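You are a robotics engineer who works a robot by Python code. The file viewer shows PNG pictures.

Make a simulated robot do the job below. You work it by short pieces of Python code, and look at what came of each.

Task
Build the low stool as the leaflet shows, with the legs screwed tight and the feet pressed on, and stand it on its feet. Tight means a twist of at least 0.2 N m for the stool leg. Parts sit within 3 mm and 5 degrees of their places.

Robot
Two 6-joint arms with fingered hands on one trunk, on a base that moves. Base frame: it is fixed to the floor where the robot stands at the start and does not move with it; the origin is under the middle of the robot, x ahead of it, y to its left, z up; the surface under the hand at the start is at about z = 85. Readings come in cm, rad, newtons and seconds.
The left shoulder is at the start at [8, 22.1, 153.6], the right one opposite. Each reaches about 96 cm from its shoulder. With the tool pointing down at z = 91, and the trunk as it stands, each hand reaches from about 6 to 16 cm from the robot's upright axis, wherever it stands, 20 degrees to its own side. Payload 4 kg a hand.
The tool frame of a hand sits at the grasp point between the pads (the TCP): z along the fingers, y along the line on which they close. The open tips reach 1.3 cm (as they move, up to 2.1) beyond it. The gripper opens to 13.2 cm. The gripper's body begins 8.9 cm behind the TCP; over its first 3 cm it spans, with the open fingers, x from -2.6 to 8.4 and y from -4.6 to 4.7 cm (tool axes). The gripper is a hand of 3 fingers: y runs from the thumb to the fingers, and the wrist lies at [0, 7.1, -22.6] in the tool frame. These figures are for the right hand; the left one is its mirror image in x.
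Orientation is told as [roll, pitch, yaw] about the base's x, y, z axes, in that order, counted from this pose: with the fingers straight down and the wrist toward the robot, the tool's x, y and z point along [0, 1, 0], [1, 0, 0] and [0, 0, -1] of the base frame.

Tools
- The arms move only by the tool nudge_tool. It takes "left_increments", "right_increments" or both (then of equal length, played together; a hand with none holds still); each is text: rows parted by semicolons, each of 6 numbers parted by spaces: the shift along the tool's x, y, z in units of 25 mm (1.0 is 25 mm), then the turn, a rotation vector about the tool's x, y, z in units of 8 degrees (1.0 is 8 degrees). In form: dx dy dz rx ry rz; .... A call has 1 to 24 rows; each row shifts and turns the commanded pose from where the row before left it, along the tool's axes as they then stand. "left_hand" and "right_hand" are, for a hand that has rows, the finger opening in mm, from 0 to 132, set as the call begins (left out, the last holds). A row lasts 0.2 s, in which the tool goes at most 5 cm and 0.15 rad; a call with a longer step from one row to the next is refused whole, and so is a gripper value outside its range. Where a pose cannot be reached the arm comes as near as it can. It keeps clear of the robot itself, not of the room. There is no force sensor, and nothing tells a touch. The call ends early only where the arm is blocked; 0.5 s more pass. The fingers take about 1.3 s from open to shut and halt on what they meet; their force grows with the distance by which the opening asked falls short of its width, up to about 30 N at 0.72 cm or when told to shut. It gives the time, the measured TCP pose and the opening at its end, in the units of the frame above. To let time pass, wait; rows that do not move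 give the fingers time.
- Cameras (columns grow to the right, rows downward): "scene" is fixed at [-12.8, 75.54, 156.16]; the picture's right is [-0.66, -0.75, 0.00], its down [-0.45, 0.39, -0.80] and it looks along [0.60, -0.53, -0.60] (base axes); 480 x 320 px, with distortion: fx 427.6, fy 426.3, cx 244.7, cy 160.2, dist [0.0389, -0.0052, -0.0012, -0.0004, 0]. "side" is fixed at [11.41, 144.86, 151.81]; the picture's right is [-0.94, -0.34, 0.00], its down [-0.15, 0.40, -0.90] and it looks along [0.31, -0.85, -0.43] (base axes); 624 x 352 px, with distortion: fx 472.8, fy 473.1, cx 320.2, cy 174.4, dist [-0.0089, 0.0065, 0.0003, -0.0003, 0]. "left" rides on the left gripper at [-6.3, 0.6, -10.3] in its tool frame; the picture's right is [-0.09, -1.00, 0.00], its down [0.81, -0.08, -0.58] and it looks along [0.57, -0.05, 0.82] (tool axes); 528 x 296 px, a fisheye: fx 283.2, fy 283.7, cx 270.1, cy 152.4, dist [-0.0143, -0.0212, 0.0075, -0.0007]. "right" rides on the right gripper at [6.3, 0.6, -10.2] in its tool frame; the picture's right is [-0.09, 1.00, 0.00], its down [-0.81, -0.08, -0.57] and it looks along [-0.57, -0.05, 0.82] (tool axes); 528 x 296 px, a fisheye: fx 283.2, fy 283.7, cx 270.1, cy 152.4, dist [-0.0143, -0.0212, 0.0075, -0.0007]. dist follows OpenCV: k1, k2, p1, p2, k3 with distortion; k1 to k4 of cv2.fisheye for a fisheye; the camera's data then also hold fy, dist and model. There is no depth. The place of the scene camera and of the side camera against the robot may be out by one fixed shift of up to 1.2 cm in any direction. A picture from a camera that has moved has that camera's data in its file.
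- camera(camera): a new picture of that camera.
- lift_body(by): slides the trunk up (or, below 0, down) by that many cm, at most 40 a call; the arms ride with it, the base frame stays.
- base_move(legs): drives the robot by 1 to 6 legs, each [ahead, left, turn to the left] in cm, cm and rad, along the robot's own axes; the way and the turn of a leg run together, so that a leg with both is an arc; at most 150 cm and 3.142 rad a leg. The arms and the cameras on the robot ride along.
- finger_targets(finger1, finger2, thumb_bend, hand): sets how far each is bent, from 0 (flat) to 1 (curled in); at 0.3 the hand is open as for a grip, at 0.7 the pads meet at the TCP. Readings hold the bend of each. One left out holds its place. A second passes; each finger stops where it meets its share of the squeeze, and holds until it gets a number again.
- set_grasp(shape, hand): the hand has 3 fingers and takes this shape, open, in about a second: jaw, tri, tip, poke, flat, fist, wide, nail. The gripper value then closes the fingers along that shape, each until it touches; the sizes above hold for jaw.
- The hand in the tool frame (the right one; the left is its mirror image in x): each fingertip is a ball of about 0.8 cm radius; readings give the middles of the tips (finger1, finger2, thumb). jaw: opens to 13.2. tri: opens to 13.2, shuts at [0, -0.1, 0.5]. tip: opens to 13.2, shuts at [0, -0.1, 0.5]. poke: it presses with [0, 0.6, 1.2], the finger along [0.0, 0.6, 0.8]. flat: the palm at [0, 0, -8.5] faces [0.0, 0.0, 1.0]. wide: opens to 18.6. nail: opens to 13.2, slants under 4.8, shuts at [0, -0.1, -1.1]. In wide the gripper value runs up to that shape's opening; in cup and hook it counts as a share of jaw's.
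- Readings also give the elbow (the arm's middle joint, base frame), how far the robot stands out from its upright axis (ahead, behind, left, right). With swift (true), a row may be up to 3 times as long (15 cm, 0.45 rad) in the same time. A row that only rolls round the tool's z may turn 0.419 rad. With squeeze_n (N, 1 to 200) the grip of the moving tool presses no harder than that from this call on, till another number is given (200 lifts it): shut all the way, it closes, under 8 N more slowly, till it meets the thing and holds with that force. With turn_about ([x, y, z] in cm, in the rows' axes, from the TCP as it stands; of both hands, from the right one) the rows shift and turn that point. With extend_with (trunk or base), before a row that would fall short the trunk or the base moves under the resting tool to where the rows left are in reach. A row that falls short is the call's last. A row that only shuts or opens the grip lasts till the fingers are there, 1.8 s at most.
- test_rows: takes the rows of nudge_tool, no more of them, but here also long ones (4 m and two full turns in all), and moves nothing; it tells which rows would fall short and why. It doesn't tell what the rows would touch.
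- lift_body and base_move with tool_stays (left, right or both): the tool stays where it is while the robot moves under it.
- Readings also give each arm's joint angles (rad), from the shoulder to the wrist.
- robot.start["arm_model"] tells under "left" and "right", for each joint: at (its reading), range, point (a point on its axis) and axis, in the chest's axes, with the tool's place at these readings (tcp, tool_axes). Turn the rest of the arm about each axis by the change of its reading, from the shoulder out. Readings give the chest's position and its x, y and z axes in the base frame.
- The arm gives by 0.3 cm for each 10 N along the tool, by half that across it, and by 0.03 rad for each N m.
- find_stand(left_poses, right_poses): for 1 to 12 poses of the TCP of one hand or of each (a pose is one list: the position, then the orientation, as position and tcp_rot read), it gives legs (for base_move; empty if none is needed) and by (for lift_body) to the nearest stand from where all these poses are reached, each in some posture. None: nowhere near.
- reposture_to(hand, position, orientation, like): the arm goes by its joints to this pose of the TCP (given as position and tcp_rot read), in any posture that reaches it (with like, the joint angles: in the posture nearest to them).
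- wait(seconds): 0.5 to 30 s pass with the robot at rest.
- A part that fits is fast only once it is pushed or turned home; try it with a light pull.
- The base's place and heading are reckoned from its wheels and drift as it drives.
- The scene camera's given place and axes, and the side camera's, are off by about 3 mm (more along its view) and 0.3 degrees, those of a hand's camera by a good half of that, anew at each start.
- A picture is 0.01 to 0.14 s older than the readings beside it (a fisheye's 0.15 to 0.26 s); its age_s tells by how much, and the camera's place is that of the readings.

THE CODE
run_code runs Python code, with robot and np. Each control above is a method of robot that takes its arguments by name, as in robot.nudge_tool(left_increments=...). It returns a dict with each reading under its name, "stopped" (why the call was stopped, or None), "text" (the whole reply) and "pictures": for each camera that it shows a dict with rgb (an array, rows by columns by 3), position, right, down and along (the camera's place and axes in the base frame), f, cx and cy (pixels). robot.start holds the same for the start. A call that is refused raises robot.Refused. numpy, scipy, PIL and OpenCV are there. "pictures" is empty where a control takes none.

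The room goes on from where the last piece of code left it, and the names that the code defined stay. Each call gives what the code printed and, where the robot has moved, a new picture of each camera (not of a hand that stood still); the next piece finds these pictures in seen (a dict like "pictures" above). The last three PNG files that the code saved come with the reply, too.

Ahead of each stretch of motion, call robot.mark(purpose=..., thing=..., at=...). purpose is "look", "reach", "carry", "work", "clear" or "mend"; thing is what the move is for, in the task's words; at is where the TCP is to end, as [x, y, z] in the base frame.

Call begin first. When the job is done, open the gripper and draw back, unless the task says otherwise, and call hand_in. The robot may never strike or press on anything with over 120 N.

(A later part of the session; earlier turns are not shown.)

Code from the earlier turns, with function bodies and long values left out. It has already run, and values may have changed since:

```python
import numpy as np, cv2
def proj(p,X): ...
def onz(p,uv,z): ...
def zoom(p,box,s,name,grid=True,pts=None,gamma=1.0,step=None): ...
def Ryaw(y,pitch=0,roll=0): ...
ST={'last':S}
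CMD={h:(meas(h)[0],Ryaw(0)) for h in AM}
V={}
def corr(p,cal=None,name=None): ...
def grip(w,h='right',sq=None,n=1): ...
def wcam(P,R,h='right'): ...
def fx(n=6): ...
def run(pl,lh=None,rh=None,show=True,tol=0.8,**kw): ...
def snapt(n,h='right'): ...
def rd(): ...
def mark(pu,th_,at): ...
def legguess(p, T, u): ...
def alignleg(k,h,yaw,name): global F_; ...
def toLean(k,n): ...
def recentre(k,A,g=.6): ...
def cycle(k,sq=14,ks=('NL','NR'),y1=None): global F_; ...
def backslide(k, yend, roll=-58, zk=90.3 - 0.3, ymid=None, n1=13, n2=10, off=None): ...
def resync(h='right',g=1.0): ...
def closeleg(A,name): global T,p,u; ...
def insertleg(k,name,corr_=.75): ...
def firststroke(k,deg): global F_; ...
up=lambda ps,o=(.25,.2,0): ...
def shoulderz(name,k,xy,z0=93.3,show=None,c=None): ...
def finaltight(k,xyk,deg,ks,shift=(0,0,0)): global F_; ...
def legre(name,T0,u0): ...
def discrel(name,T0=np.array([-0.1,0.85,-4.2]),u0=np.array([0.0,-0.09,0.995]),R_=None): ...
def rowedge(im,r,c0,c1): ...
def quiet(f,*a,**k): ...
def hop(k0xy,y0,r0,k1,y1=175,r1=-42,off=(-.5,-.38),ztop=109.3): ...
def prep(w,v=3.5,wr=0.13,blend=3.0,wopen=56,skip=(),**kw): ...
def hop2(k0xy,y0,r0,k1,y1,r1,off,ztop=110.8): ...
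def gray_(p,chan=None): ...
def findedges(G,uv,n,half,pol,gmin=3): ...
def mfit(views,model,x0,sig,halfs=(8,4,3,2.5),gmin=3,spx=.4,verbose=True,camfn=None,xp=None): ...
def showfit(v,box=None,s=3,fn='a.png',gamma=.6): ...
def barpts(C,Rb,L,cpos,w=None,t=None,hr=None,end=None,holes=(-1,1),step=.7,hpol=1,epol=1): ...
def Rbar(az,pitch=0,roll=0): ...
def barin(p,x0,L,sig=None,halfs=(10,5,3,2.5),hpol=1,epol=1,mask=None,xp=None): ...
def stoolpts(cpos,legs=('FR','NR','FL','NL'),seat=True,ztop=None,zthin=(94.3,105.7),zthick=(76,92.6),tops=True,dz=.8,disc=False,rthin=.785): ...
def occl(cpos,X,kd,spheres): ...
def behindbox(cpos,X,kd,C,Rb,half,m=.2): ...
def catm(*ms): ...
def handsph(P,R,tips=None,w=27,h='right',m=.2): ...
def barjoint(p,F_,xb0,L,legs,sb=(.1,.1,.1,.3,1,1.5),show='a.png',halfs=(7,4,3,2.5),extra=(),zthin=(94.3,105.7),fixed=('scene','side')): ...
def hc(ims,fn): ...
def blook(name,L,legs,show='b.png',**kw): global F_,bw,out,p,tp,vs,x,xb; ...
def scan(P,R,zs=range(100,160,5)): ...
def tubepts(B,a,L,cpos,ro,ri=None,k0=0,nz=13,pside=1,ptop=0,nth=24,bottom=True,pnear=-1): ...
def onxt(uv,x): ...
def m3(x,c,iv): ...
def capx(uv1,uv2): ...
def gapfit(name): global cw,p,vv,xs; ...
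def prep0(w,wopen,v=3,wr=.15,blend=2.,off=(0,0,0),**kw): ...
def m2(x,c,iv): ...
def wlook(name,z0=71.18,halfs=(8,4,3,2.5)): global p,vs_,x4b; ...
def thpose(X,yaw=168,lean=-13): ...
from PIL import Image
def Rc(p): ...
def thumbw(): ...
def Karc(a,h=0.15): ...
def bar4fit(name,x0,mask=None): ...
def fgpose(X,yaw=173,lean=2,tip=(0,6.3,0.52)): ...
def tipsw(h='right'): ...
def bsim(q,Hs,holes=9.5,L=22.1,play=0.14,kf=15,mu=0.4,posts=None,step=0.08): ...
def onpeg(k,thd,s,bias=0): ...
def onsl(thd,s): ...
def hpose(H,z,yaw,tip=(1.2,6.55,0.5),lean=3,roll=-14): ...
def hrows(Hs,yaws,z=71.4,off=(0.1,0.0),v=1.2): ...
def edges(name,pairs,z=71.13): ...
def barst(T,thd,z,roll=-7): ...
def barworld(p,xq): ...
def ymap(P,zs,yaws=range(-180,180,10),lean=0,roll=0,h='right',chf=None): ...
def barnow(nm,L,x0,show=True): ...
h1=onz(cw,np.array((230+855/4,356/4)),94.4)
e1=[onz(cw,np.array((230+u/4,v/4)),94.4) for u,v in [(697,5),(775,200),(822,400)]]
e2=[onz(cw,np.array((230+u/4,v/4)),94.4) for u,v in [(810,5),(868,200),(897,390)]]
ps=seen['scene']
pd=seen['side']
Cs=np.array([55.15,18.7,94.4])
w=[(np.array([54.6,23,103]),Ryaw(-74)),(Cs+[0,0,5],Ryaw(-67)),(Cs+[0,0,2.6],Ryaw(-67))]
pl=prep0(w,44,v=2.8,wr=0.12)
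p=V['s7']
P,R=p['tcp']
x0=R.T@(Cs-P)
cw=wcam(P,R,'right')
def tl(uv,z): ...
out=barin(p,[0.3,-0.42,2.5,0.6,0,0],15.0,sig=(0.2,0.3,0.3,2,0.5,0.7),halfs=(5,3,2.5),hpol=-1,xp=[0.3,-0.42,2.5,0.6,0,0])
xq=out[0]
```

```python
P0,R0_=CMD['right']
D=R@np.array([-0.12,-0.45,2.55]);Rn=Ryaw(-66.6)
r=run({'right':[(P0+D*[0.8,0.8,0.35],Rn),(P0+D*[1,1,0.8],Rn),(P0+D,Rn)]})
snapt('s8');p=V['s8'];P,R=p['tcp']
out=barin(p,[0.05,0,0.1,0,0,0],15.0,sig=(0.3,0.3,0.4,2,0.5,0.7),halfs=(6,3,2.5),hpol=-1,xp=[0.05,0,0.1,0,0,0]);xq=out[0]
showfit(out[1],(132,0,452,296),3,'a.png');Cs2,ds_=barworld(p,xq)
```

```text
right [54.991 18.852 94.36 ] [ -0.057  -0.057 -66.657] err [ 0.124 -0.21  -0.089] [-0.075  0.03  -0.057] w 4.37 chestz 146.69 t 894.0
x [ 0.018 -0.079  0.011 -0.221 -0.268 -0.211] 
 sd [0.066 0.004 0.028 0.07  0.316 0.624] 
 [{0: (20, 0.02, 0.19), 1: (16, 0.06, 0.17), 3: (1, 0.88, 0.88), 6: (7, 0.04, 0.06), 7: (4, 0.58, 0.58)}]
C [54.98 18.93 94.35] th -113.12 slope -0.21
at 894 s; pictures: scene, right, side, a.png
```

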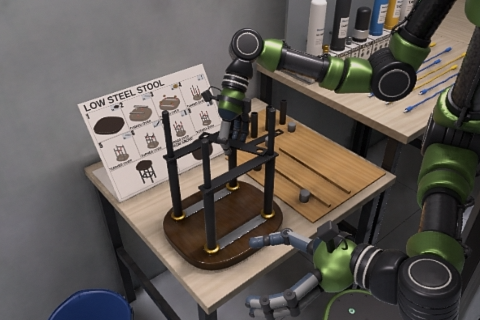

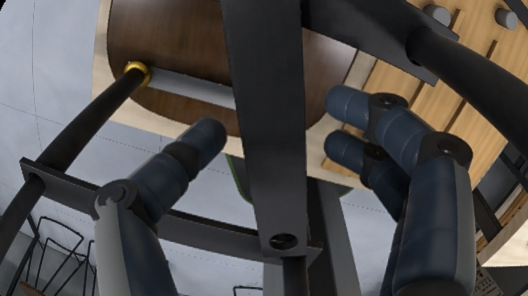

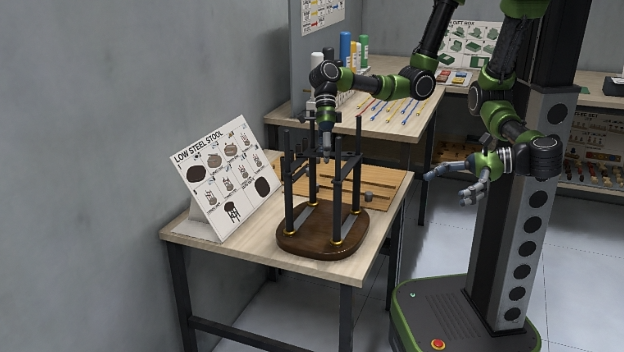

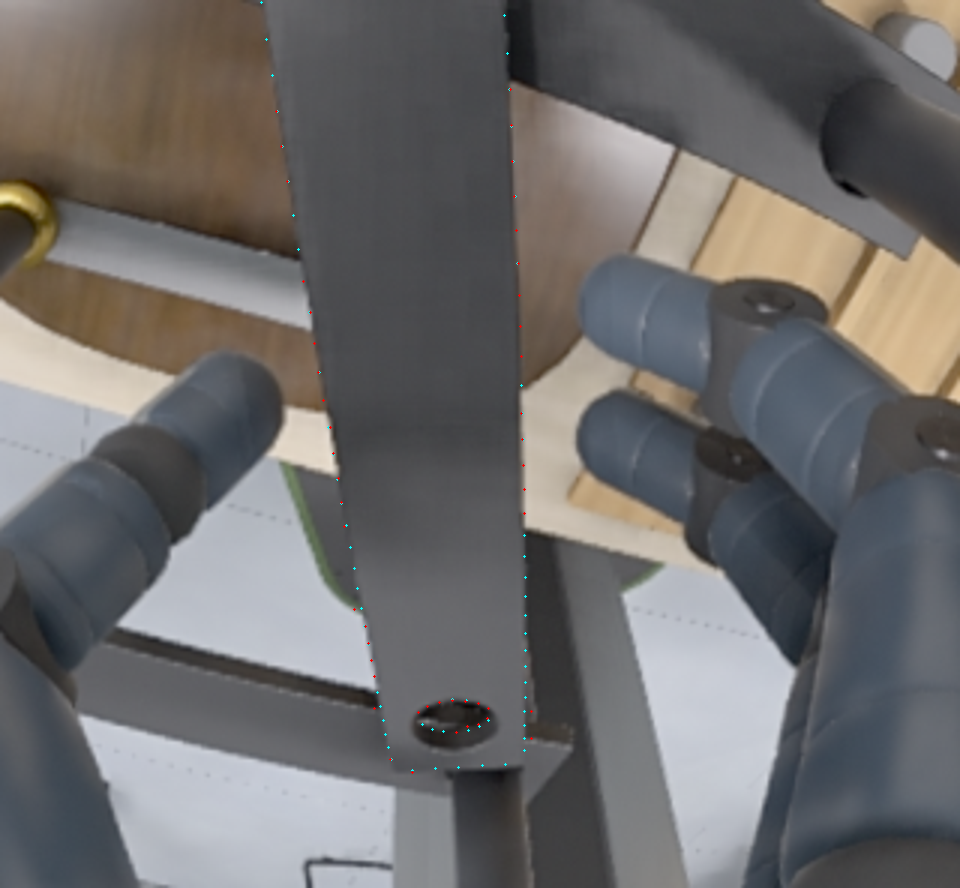

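```python
grip(0,'right',sq=20)
mark('carry','first short bar',[53.75,14.45,96.5])
P0,R0_=CMD['right'];dx=np.array([0.92,0.39,0])
r=run({'right':[(P0+0.2*dx+[0,0,0.6],R0_),(P0+0.6*dx+[0,0,1.5],R0_),(P0+0.8*dx+[0,0,2.4],R0_)]})
snapt('s9');p=V['s9'];P,R=p['tcp']
out=barin(p,[0.02,0.05,0.05,0,0,0],15.0,sig=(0.3,0.3,0.4,2,3,4),halfs=(6,3,2.5),hpol=-1);xq=out[0]
showfit(out[1],(132,0,452,296),3,'a.png');barworld(p,xq)
```

```text
right [54.921 19.061 94.35 ] [ -0.057  -0.057 -66.657] err [ 0.053  0.    -0.099] [-0.075  0.03  -0.057] w 0.42 chestz 146.69 t 896.7
tips [[1.22, 0.51, 0.18], [-1.22, 0.44, 0.18], [0.02, -0.21, -0.06]] bend [0.72, 0.72, 0.78]
right [55.54  19.413 96.83 ] [ -0.172  -0.057 -66.771] err [-0.064  0.04  -0.019] [-0.121  0.135 -0.172] w 0.34 chestz 146.69 t 897.9
x [-0.05  -0.027 -0.037  0.807 -0.138 -1.779] 
 sd [0.276 0.059 0.305 0.415 2.054 3.459] 
 [{0: (5, -0.02, 0.88), 7: (3, 0.06, 0.08)}]
C [55.48 19.42 96.87] th -114.04 slope 0.03
at 898 s; pictures: scene, right, side, a.png
```

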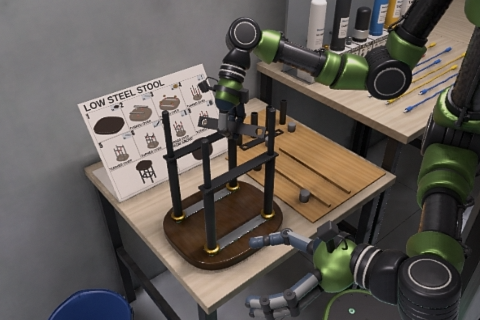

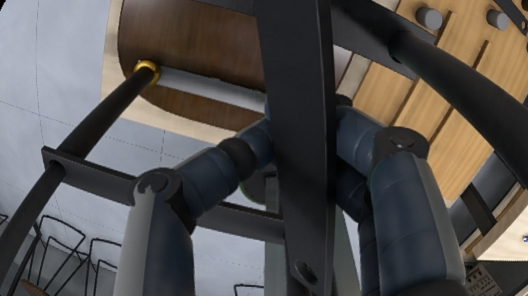

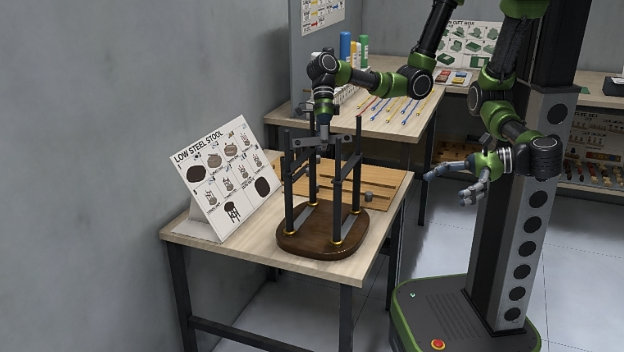

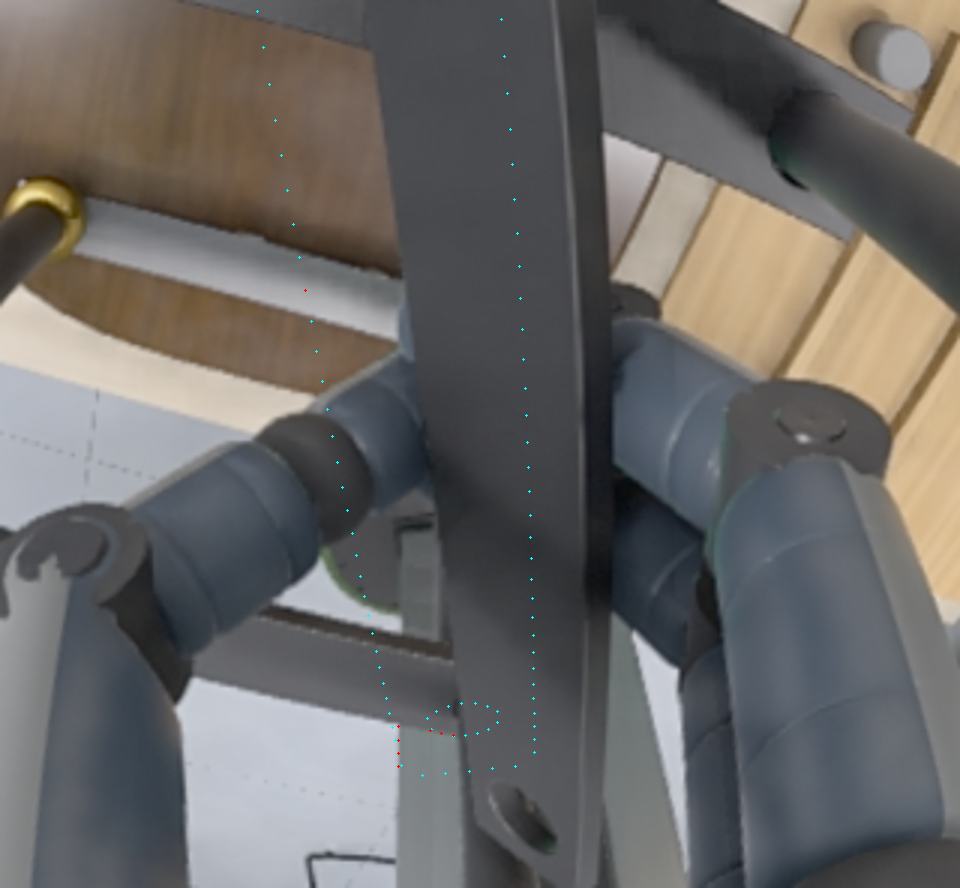

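```python
zoom(seen['scene'],(190,90,290,190),9,'b.png',grid=False,gamma=0.6)
zoom(seen['side'],(275,105,375,190),9,'c.png',grid=False,gamma=0.6)
best=None
for rl in (55,-55):
    try:
        out=barin(p,[0.0,0.55,-1.7,0,0,rl],15.0,sig=(0.7,0.7,0.7,3,4,10),halfs=(12,7,4,2.5),hpol=-1,mask=np.zeros(p['rgb'].shape[:2],bool))
        showfit(out[1],(132,0,452,296),2,'/tmp/t%d.png'%rl)
    except Exception as e: print(e)
hc([Image.open('/tmp/t55.png'),Image.open('/tmp/t-55.png')],'a.png')
```

```text
x [-0.472  0.659 -1.092  1.021  9.081 53.255] 
 sd [0.459 0.03  0.253 0.054 0.426 2.015] 
 [{0: (23, -0.02, 0.53), 1: (27, -0.02, 0.16), 7: (5, -0.11, 0.13)}]
x [  0.118   0.588  -1.764  -3.181   4.853 -40.976] 
 sd [0.451 0.032 0.228 0.074 0.559 2.45 ] 
 [{0: (12, 0.02, 0.26), 1: (6, -0.58, 1.25), 6: (1, 0.01, 0.01), 7: (2, 0.54, 0.81)}]
at 898 s; pictures: t55.png, t-55.png, a.png
```

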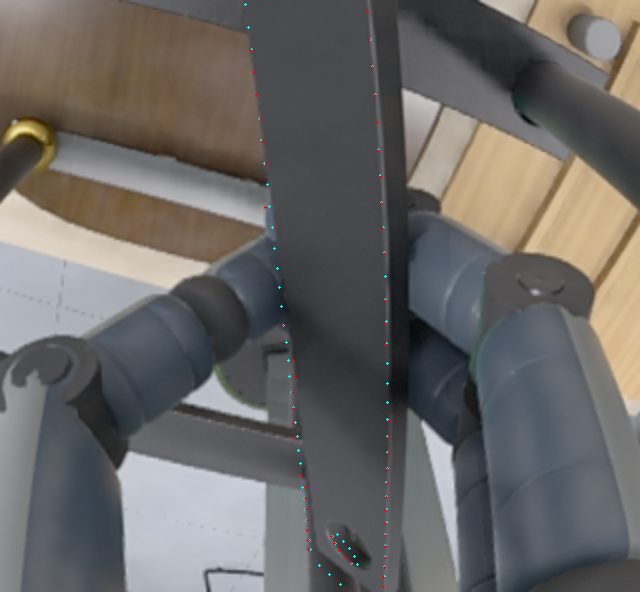

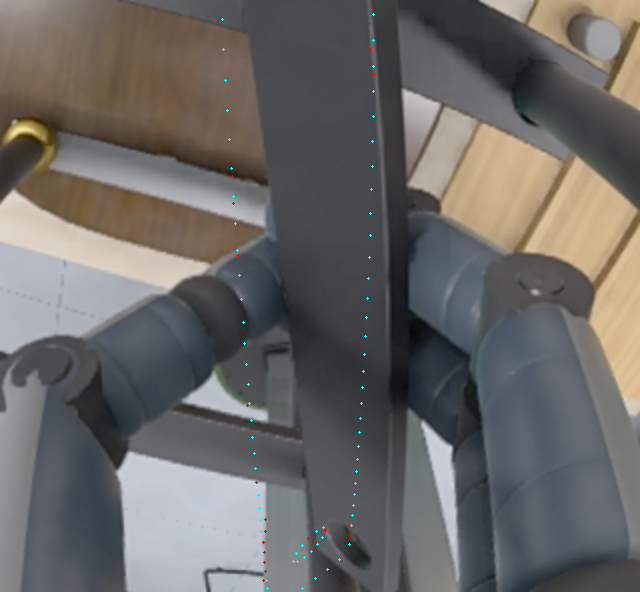

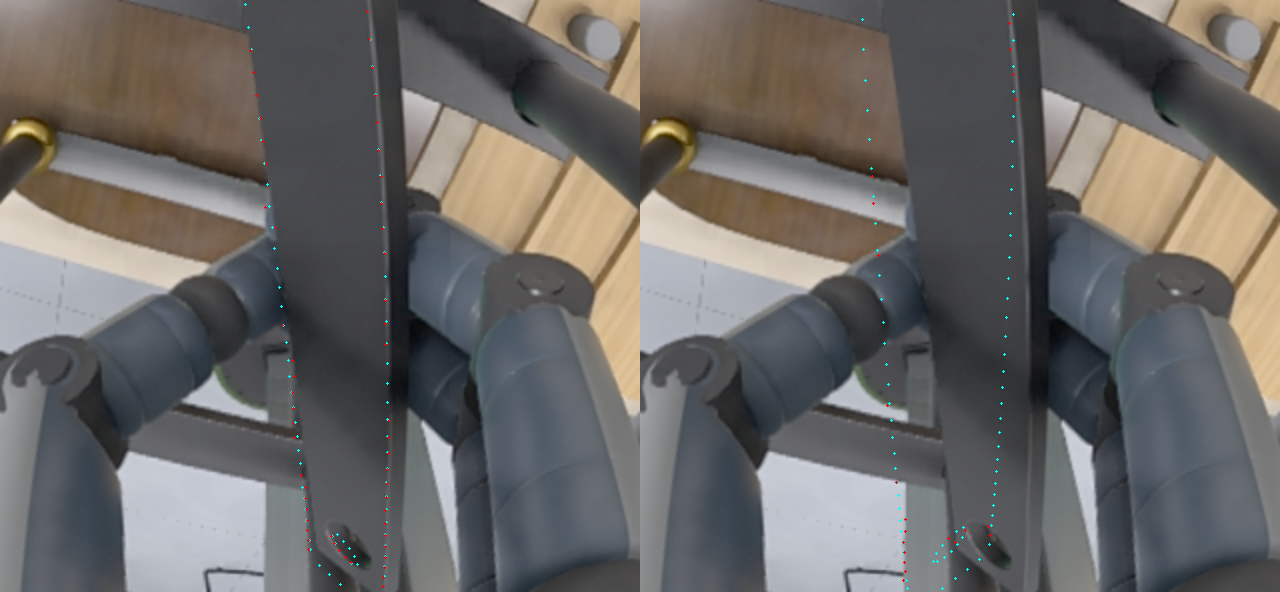

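```python
out=barin(p,[-0.1,0.66,-1.3,1,8,53],15.0,sig=(0.7,0.7,0.7,3,4,10),halfs=(7,4,2.5),hpol=-1,mask=np.zeros(p['rgb'].shape[:2],bool))
xq=out[0];P,R=p['tcp']
Cq,dq=barworld(p,xq)
rl=np.radians(xq[5]);wv=R@np.array([0,np.cos(rl),-np.sin(rl)])
cor=np.array([Cq+a*9.05*dq+b*1.41*wv for a in (-1,1) for b in (-1,1)]+[Cq+a*7.5*dq for a in (-1,1)])
print(cor.round(2))
sc=corr(dict(seen['scene'],cam='scene'));sd=corr(dict(seen['side'],cam='side'))
zoom(seen['scene'],(190,90,290,190),9,'b.png',grid=False,gamma=0.6,pts=proj(sc,cor+[0.45,0.33,0]))
zoom(seen['side'],(275,105,375,190),9,'c.png',grid=False,gamma=0.6,pts=proj(sd,cor+[0.45,0.33,0]))
```

```text
x [-0.784  0.682 -0.947  1.042  8.952 52.381] 
 sd [0.398 0.026 0.207 0.053 0.418 1.676] 
 [{0: (25, -0.05, 0.55), 1: (28, 0.02, 0.16), 7: (6, -0.02, 0.1)}]
C [55.09 18.48 97.78] th -114.27 slope 9.12
[[ 62.89  22.94  95.23]
 [ 63.58  21.36  97.46]
 [ 46.6   15.59  98.1 ]
 [ 47.29  14.02 100.33]
 [ 61.84  21.52  96.59]
 [ 48.34  15.43  98.97]]
at 898 s; pictures: b.png, c.png
```

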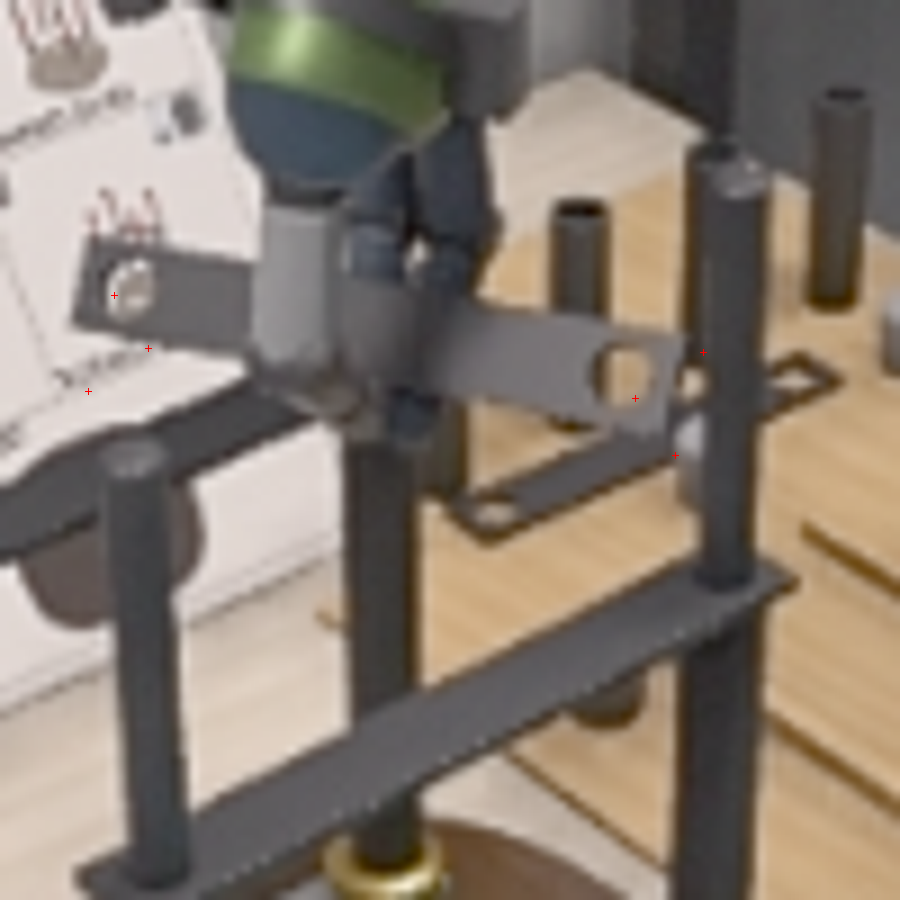

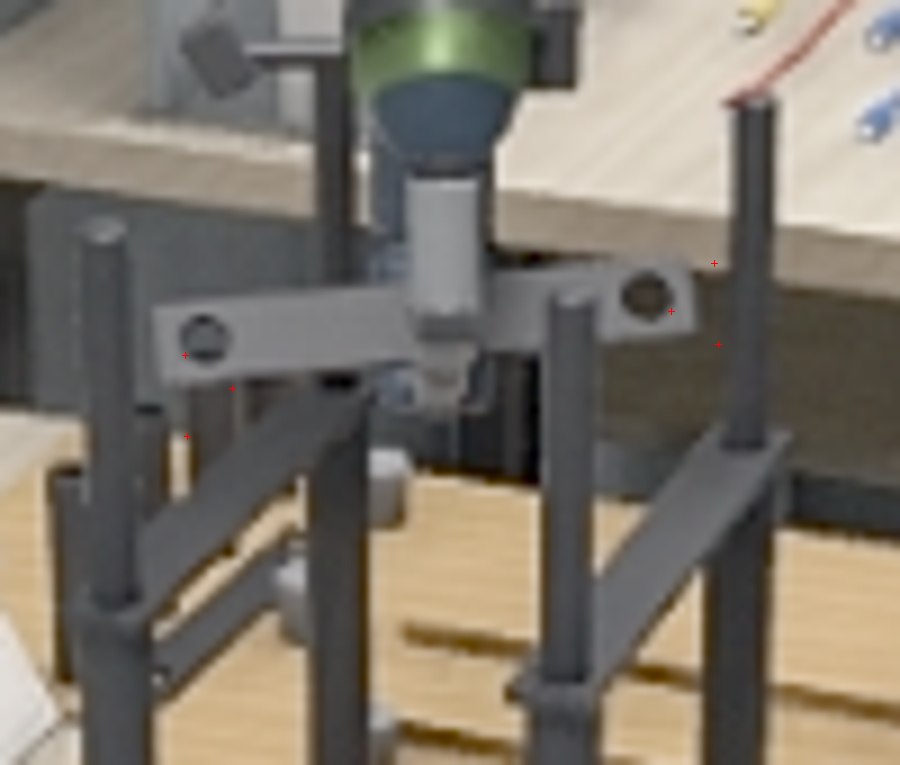

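```python
def tri2(cs,uvs):
    A=np.zeros((3,3));b=np.zeros(3)
    for c,uv in zip(cs,uvs):
        o=np.array(c['position'],float);d=onz(c,np.array(uv,float),0.0)-o;d/=np.linalg.norm(d)
        M=np.eye(3)-np.outer(d,d);A+=M;b+=M@o
    return np.linalg.solve(A,b)
hf=tri2([sc,sd],[(190+130/9-.5,90+288/9-.5),(275+205/9-.5,105+338/9-.5)]);hn=tri2([sc,sd],[(190+626/9-.5,90+376/9-.5),(275+646/9-.5,105+297/9-.5)])
tNR=tri2([sc,sd],[(190+738/9-.5,90+176/9-.5),(275+752/9-.5,105+101/9-.5)]);tNL=tri2([sc,sd],[(190+135/9-.5,90+457/9-.5),(275+572/9-.5,105+297/9-.5)])
print(hf.round(2),hn.round(2),np.linalg.norm(hf-hn),tNR.round(2),tNL.round(2))
off=np.array([46.17,14.46,106.35])-tNR
for h_ in (hf,hn,(hf+hn)/2): print((R.T@(h_+off-P)).round(2))
```

```text
[63.29 21.67 98.12] [49.81 15.21 99.07] 14.978884836763058 [ 46.61  14.51 106.24] [ 46.61  33.46 106.17]
[ 7.58  0.86 -1.42]
[-7.36  1.48 -2.32]
[ 0.11  1.17 -1.87]
at 898 s; pictures: none, as the robot has not moved
```

```python
mark('mend','first short bar (lay it flat on the long bars)',[53.7,22,91.2])
P0,R0_=CMD['right']
w=[(P0+[0,1.8,0],Ryaw(-68)),(np.array([53.75,22.2,95.6]),Ryaw(-90.7,0,2)),(np.array([53.7,22.2,93.3]),Ryaw(-90.7,0,1)),(np.array([53.7,22.2,91.2]),Ryaw(-90.7))]
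pl=prep0(w,5,v=0.6,wr=0.05,blend=0.8)
if len(pl)<=24:
    r=run({'right':pl})
    snapt('s10');zoom(V['s10'],(0,0,528,296),2,'a.png',grid=False,gamma=0.7)
    zoom(robot.camera(camera='side')['pictures']['side'],(275,115,375,200),9,'c.png',grid=False,gamma=0.6)
```

```text
rows 18
clear: [('TFR', (1.62, 0, (1.2, 4.3, -4.2)))]
right n 18 min margin 0.42 maxstep 0.05 bad [] qend [-0.397  0.201  0.     1.566  0.428 -1.211  2.458]
 arm: [('TNR', (3.2, 17)), ('TFR', (4.0, 17))]
right [53.813 22.088 91.33 ] [  0.286  -0.344 -90.893] err [ 0.113 -0.112  0.13 ] [-0.348 -0.282 -0.192] w 0.25 chestz 146.69 t 902.1
at 902 s; pictures: scene, right, side, a.png, c.png
```

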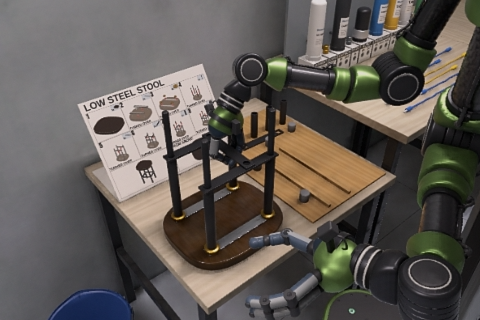

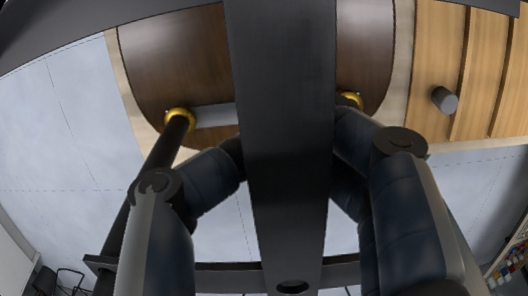

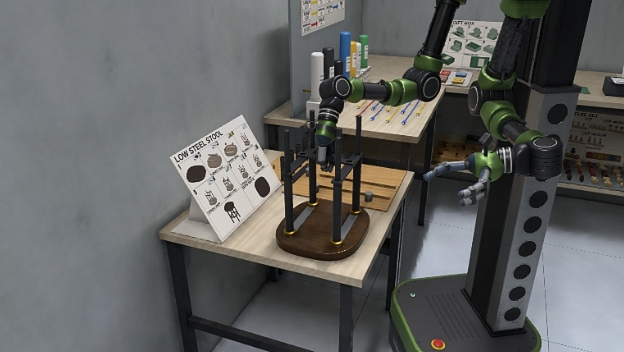

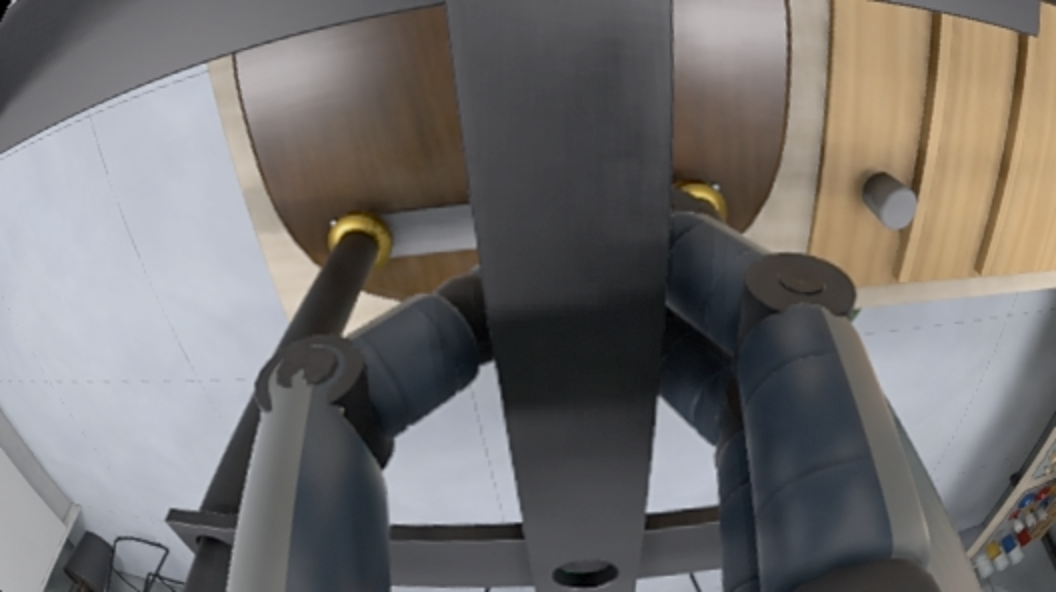

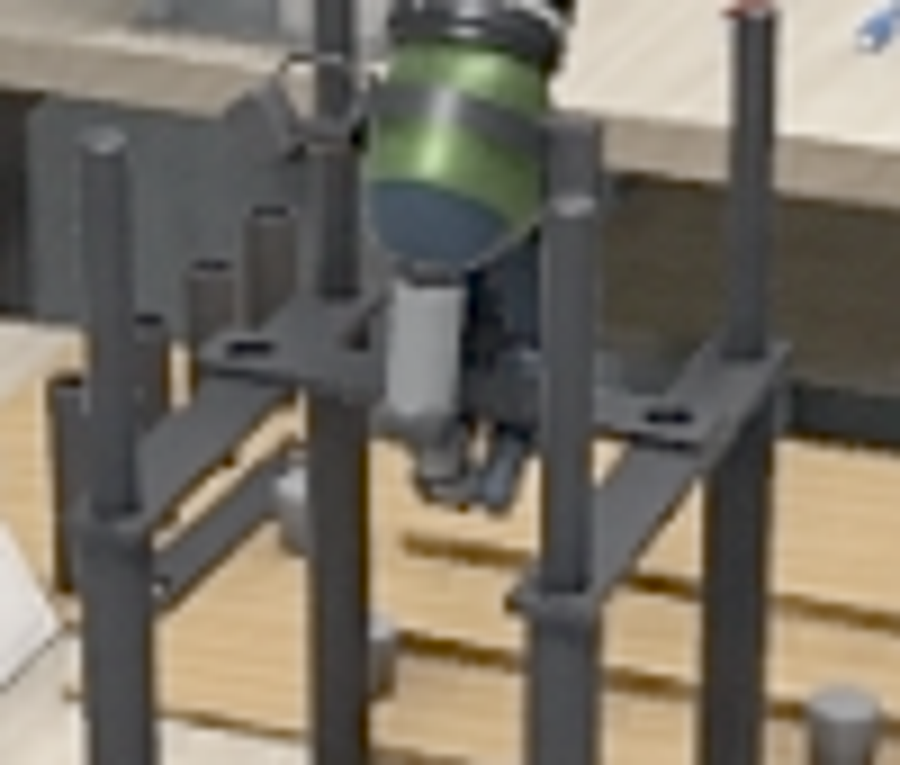

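```python
p=V['s10'];P,R=p['tcp'];cw=wcam(P,R,'right')
def tl2(uv,z): return onz(cw,np.array(uv)/2,z).round(2)
print([tl2(uv,94.35) for uv in [(448,5),(484,290),(524,520)]],[tl2(uv,94.35) for uv in [(671,5),(667,290),(646,510)]],tl2((585,573),94.35))
grip(48,'right')
Hn=tl2((585,573),94.35);e=tl2((448,5),94.35)+tl2((671,5),94.35)-tl2((524,520),94.35)-tl2((646,510),94.35);e/=np.linalg.norm(e)
Cs=Hn+7.5*e;yw=np.degrees(np.arctan2(e[1],e[0]))-90;print(Cs,yw)
P0,R0_=CMD['right'];Rn=Ryaw(yw,-2.5)
T=Cs+[-0.1,0.1,0.25]
r=run({'right':[(P0*0.7+T*0.3,Rn),(P0*0.3+T*0.7,Rn),(T,Rn)]})
snapt('s11');p=V['s11'];P,R=p['tcp']
out=barin(p,[0.05,0,0.2,0,0,-2.5],15.0,sig=(0.3,0.3,0.4,2,0.5,0.7),halfs=(8,4,2.5),hpol=-1,xp=[0.05,0,0.2,0,0,-2.5]);xq=out[0]
showfit(out[1],(132,0,452,296),3,'a.png');Cs2,ds_=barworld(p,xq);print(ST['last']['right_fingertips'])
```

```text
[array([59.69, 22.75, 94.35]), array([55.37, 22.93, 94.35]), array([49.02, 23.11, 94.35])] [array([59.42, 19.94, 94.35]), array([55.06, 20.07, 94.35]), array([49.01, 20.29, 94.35])] [46.11 21.84 94.35]
right [53.793 22.078 91.33 ] [  0.286  -0.344 -90.893] err [ 0.093 -0.122  0.13 ] [-0.348 -0.282 -0.192] w 4.75 chestz 146.69 t 903.0
tips [[1.21, 3.23, 0.57], [-1.17, 3.23, 0.45], [-0.01, -3.35, 0.38]] bend [0.56, 0.56, 0.56]
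[53.606 21.588 94.35 ] -91.92906219746942
right [53.604 21.648 94.48 ] [ -0.115  -2.578 -92.039] err [ 0.098 -0.04  -0.12 ] [-0.074  0.117 -0.115] w 4.75 chestz 146.69 t 904.7
x [-0.323 -0.052  0.19  -0.222 -0.31  -2.453] 
 sd [0.072 0.004 0.025 0.054 0.325 0.628] 
 [{0: (19, -0.02, 0.09), 1: (24, -0.03, 0.19), 6: (3, 1.03, 1.07), 7: (7, -0.04, 0.12)}]
C [53.28 21.7  94.29] th -87.75 slope -0.21
[[1.21, 3.23, 0.57], [-1.17, 3.23, 0.45], [-0.01, -3.35, 0.38]]
at 905 s; pictures: scene, right, side, a.png
```

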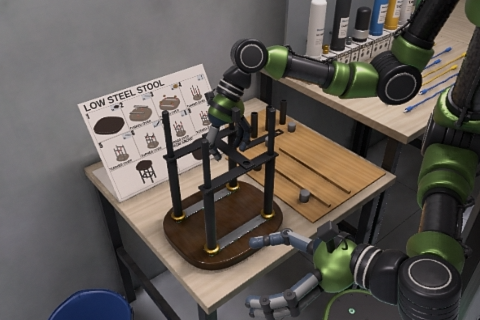

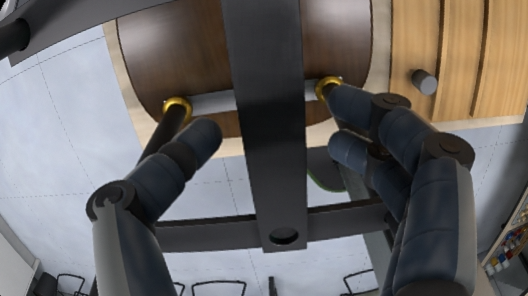

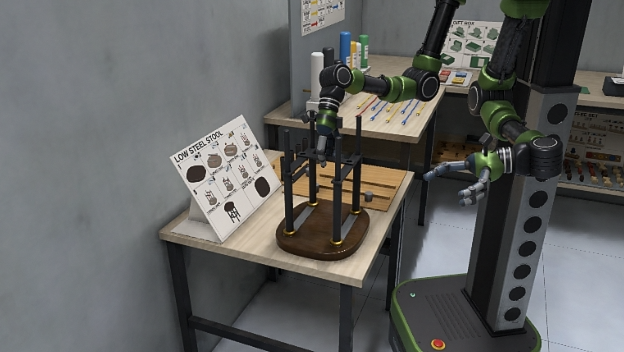

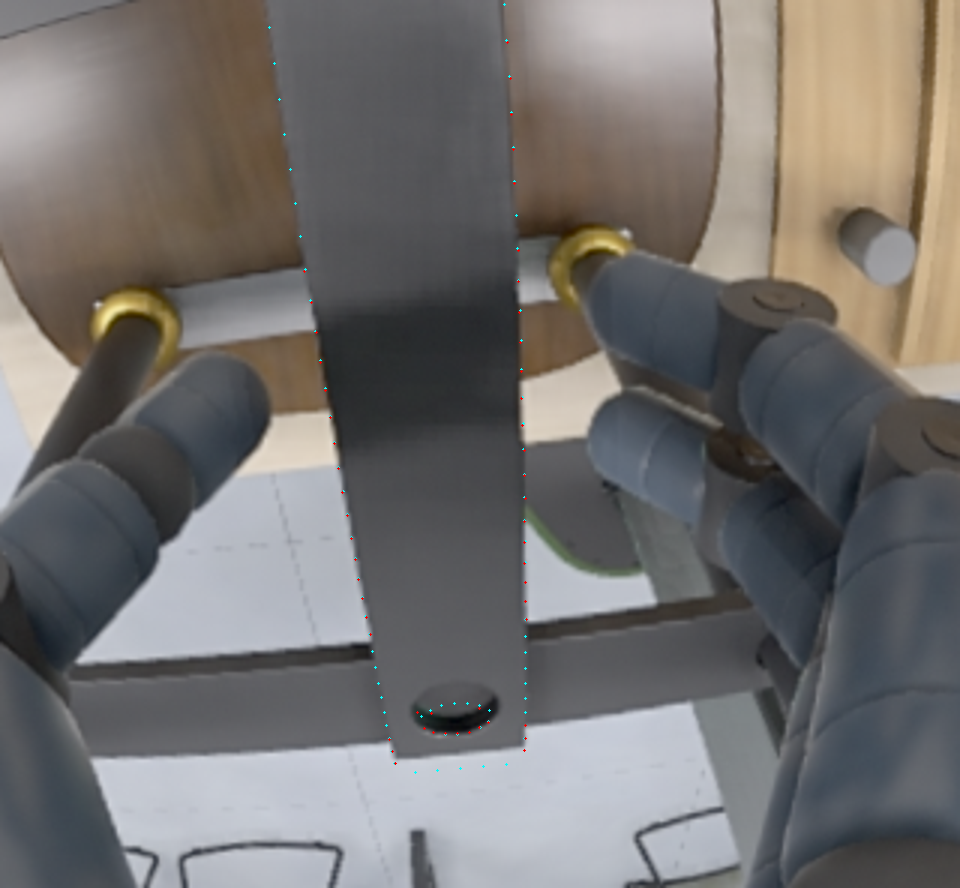

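```python
out=barin(p,[0.3,-0.05,0.2,-0.2,0,-2.5],15.0,sig=(0.2,0.3,0.4,2,0.3,0.5),halfs=(3,2.5),hpol=1,xp=[0.3,-0.05,0.2,-0.2,0,-2.5]);xq=out[0]
showfit(out[1],(132,0,452,296),3,'a.png');Cs2,ds_=barworld(p,xq)
```

```text
x [ 0.388 -0.048  0.201 -0.186 -0.063 -2.532] 
 sd [0.058 0.004 0.028 0.067 0.258 0.471] 
 [{0: (17, 0.01, 0.13), 1: (22, -0.06, 0.2), 3: (5, 0.89, 0.89), 7: (7, 0.12, 0.12)}]
C [53.99 21.67 94.28] th -87.77 slope 0.04
at 905 s; pictures: a.png
```

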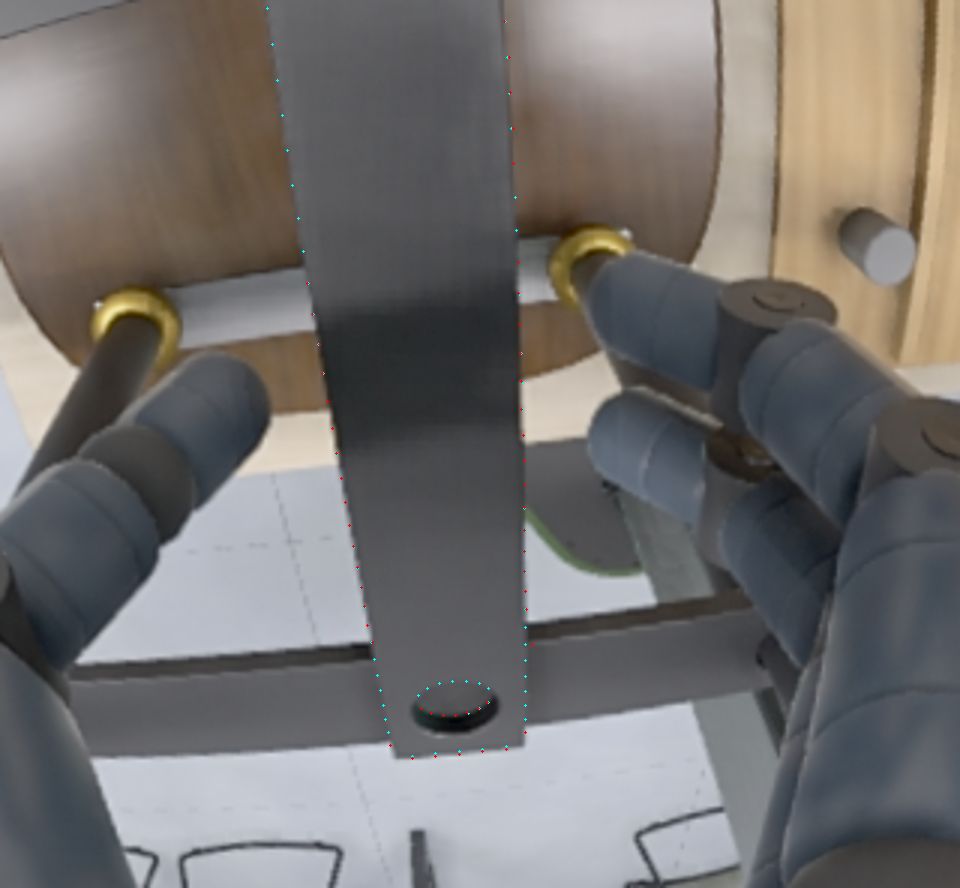

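```python
grip(0,'right',sq=20)
if ST['last']['right_width']>2.2:
    mark('carry','first short bar',[53.75,14.45,96.5])
    P0,R0_=CMD['right']
    r=run({'right':[(P0+[0,0,0.5],R0_),(P0+[0,0,1.4],R0_),(P0+[0,0,2.2],R0_)]})
snapt('s12');p=V['s12'];P,R=p['tcp']
out=barin(p,[0.25,0.05,0.2,0,0,-2.5],15.0,sig=(0.3,0.3,0.4,2,3,3),halfs=(5,3,2.5));xq=out[0]
showfit(out[1],(132,0,452,296),3,'a.png');barworld(p,xq)
```

```text
right [53.614 21.628 94.45 ] [ -0.115  -2.578 -92.039] err [ 0.108 -0.06  -0.15 ] [-0.074  0.117 -0.115] w 0.56 chestz 146.69 t 907.2
tips [[1.14, 0.52, 0.22], [-1.17, 0.48, 0.29], [0.01, -0.19, -0.01]] bend [0.72, 0.72, 0.8]
x [ 0.265 -0.296  0.724  3.306 -3.367 -2.304] 
 sd [0.299 0.06  0.247 0.431 1.853 2.994] 
 [{0: (21, -0.01, 0.1), 1: (8, -0.29, 0.35)}]
C [53.89 21.88 93.71] th -91.41 slope -3.10
at 907 s; pictures: scene, right, side, a.png
```

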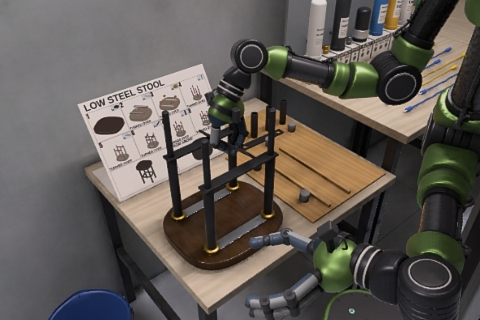

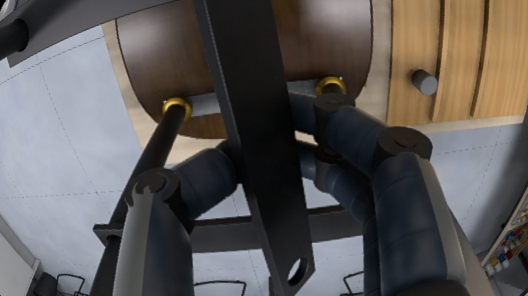

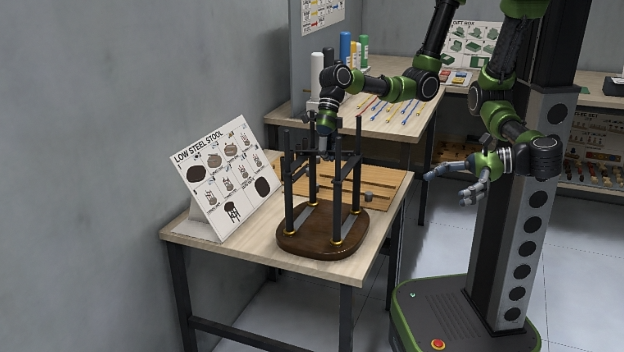

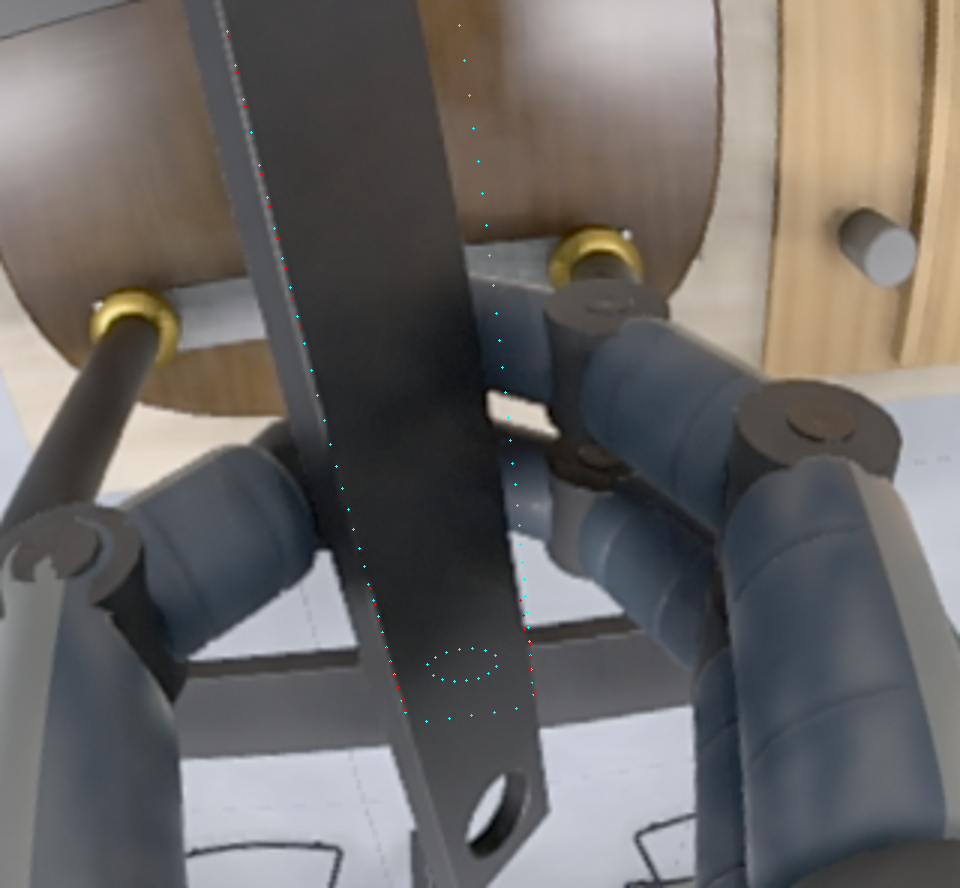

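```python
mark('mend','first short bar (lay it flat on the long bars)',[53.6,21.7,91.2])
P0,R0_=CMD['right'];Rn=Ryaw(-91.9)
pl=[(P0+[0,0,-d],Rn) for d in (0.5,1.1,1.7,2.3,2.9,3.3)]
r=run({'right':pl})
snapt('s13');zoom(V['s13'],(0,0,528,296),2,'a.png',grid=False,gamma=0.7)
```

```text
right [53.444 21.608 91.3  ] [ -0.229  -0.229 -91.982] err [-0.062 -0.08  -0.   ] [-0.221  0.237 -0.082] w 0.07 chestz 146.69 t 908.9
at 909 s; pictures: scene, right, side, a.png
```

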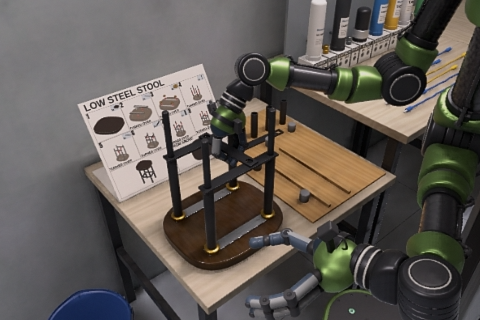

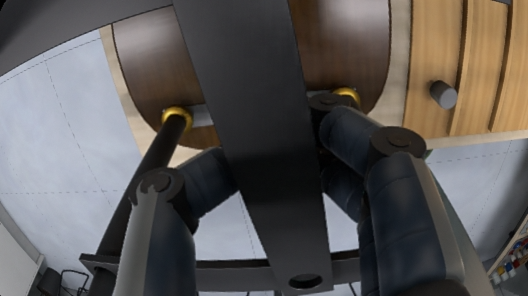

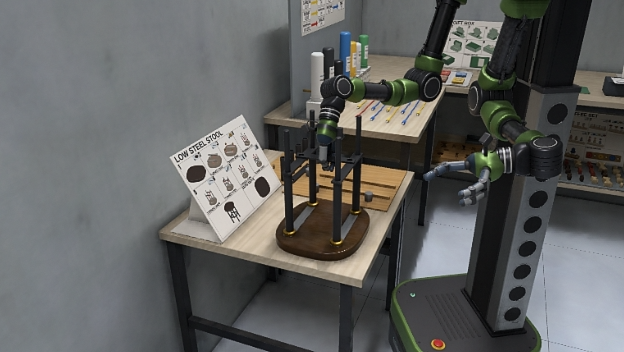

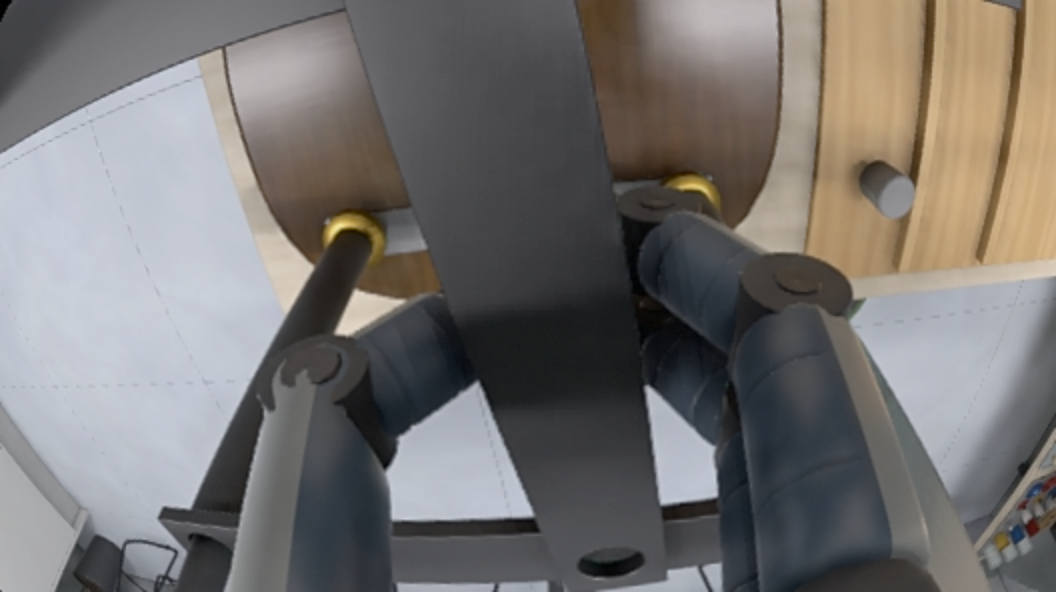

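```python
p=V['s13'];P,R=p['tcp'];cw=wcam(P,R,'right')
zt=94.3
L1,L2,R1,R2=tl2((345,5),zt),tl2((537,520),zt),tl2((577,5),zt),tl2((660,510),zt)
e=(L1-L2)/np.linalg.norm(L1-L2)+(R1-R2)/np.linalg.norm(R1-R2);e/=np.linalg.norm(e)
Hn=tl2((611,561),zt);Cs=Hn+7.5*e;yw=np.degrees(np.arctan2(e[1],e[0]))-90;print(L1,L2,R1,R2,Hn,Cs,yw)
grip(44,'right')
P0,R0_=CMD['right'];Rn=Ryaw(yw)
T=Cs+[-0.05,0.06,0.42]
r=run({'right':[(P0*[0.3,0.3,0.85]+T*[0.7,0.7,0.15],Ryaw((yw-91.9)/2)),(P0*[0,0,0.55]+T*[1,1,0.45],Rn),(P0*[0,0,0.2]+T*[1,1,0.8],Rn),(T,Rn)]})
snapt('s14');p=V['s14'];P,R=p['tcp']
out=barin(p,[0.1,0,0.3,0,0,0],15.0,sig=(0.3,0.3,0.4,2,0.3,0.5),halfs=(7,3,2.5),hpol=1,xp=[0.1,0,0.3,0,0,0]);xq=out[0]
showfit(out[1],(132,0,452,296),3,'a.png');Cs2,ds_=barworld(p,xq);print(ST['last']['right_fingertips'])
```

```text
[59.66 23.48 94.3 ] [48.56 22.43 94.3 ] [59.12 20.55 94.3 ] [48.47 19.55 94.3 ] [46.17 20.77 94.3 ] [53.637 21.474 94.3  ] -84.61602543871011
right [53.444 21.598 91.3  ] [ -0.115  -0.229 -91.982] err [-0.062 -0.09  -0.   ] [-0.225  0.122 -0.082] w 4.43 chestz 146.69 t 909.9
tips [[1.23, 3.01, 0.49], [-1.24, 2.96, 0.51], [-0.03, -3.09, 0.44]] bend [0.57, 0.57, 0.56]
right [53.544 21.518 94.7  ] [ -0.172  -0.344 -84.705] err [-0.042 -0.016 -0.02 ] [-0.358  0.139 -0.09 ] w 4.48 chestz 146.69 t 911.2
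x [ 0.597 -0.101  0.213 -0.004  0.    -0.021] 
 sd [0.059 0.004 0.028 0.068 0.261 0.469] 
 [{0: (17, 0.0, 0.08), 1: (17, -0.01, 0.1), 3: (5, 1.0, 1.0), 7: (8, 0.14, 0.14)}]
C [54.13 21.67 94.48] th -95.29 slope 0.17
[[1.23, 3.01, 0.49], [-1.2, 2.95, 0.51], [-0.03, -3.09, 0.44]]
at 911 s; pictures: scene, right, side, a.png
```

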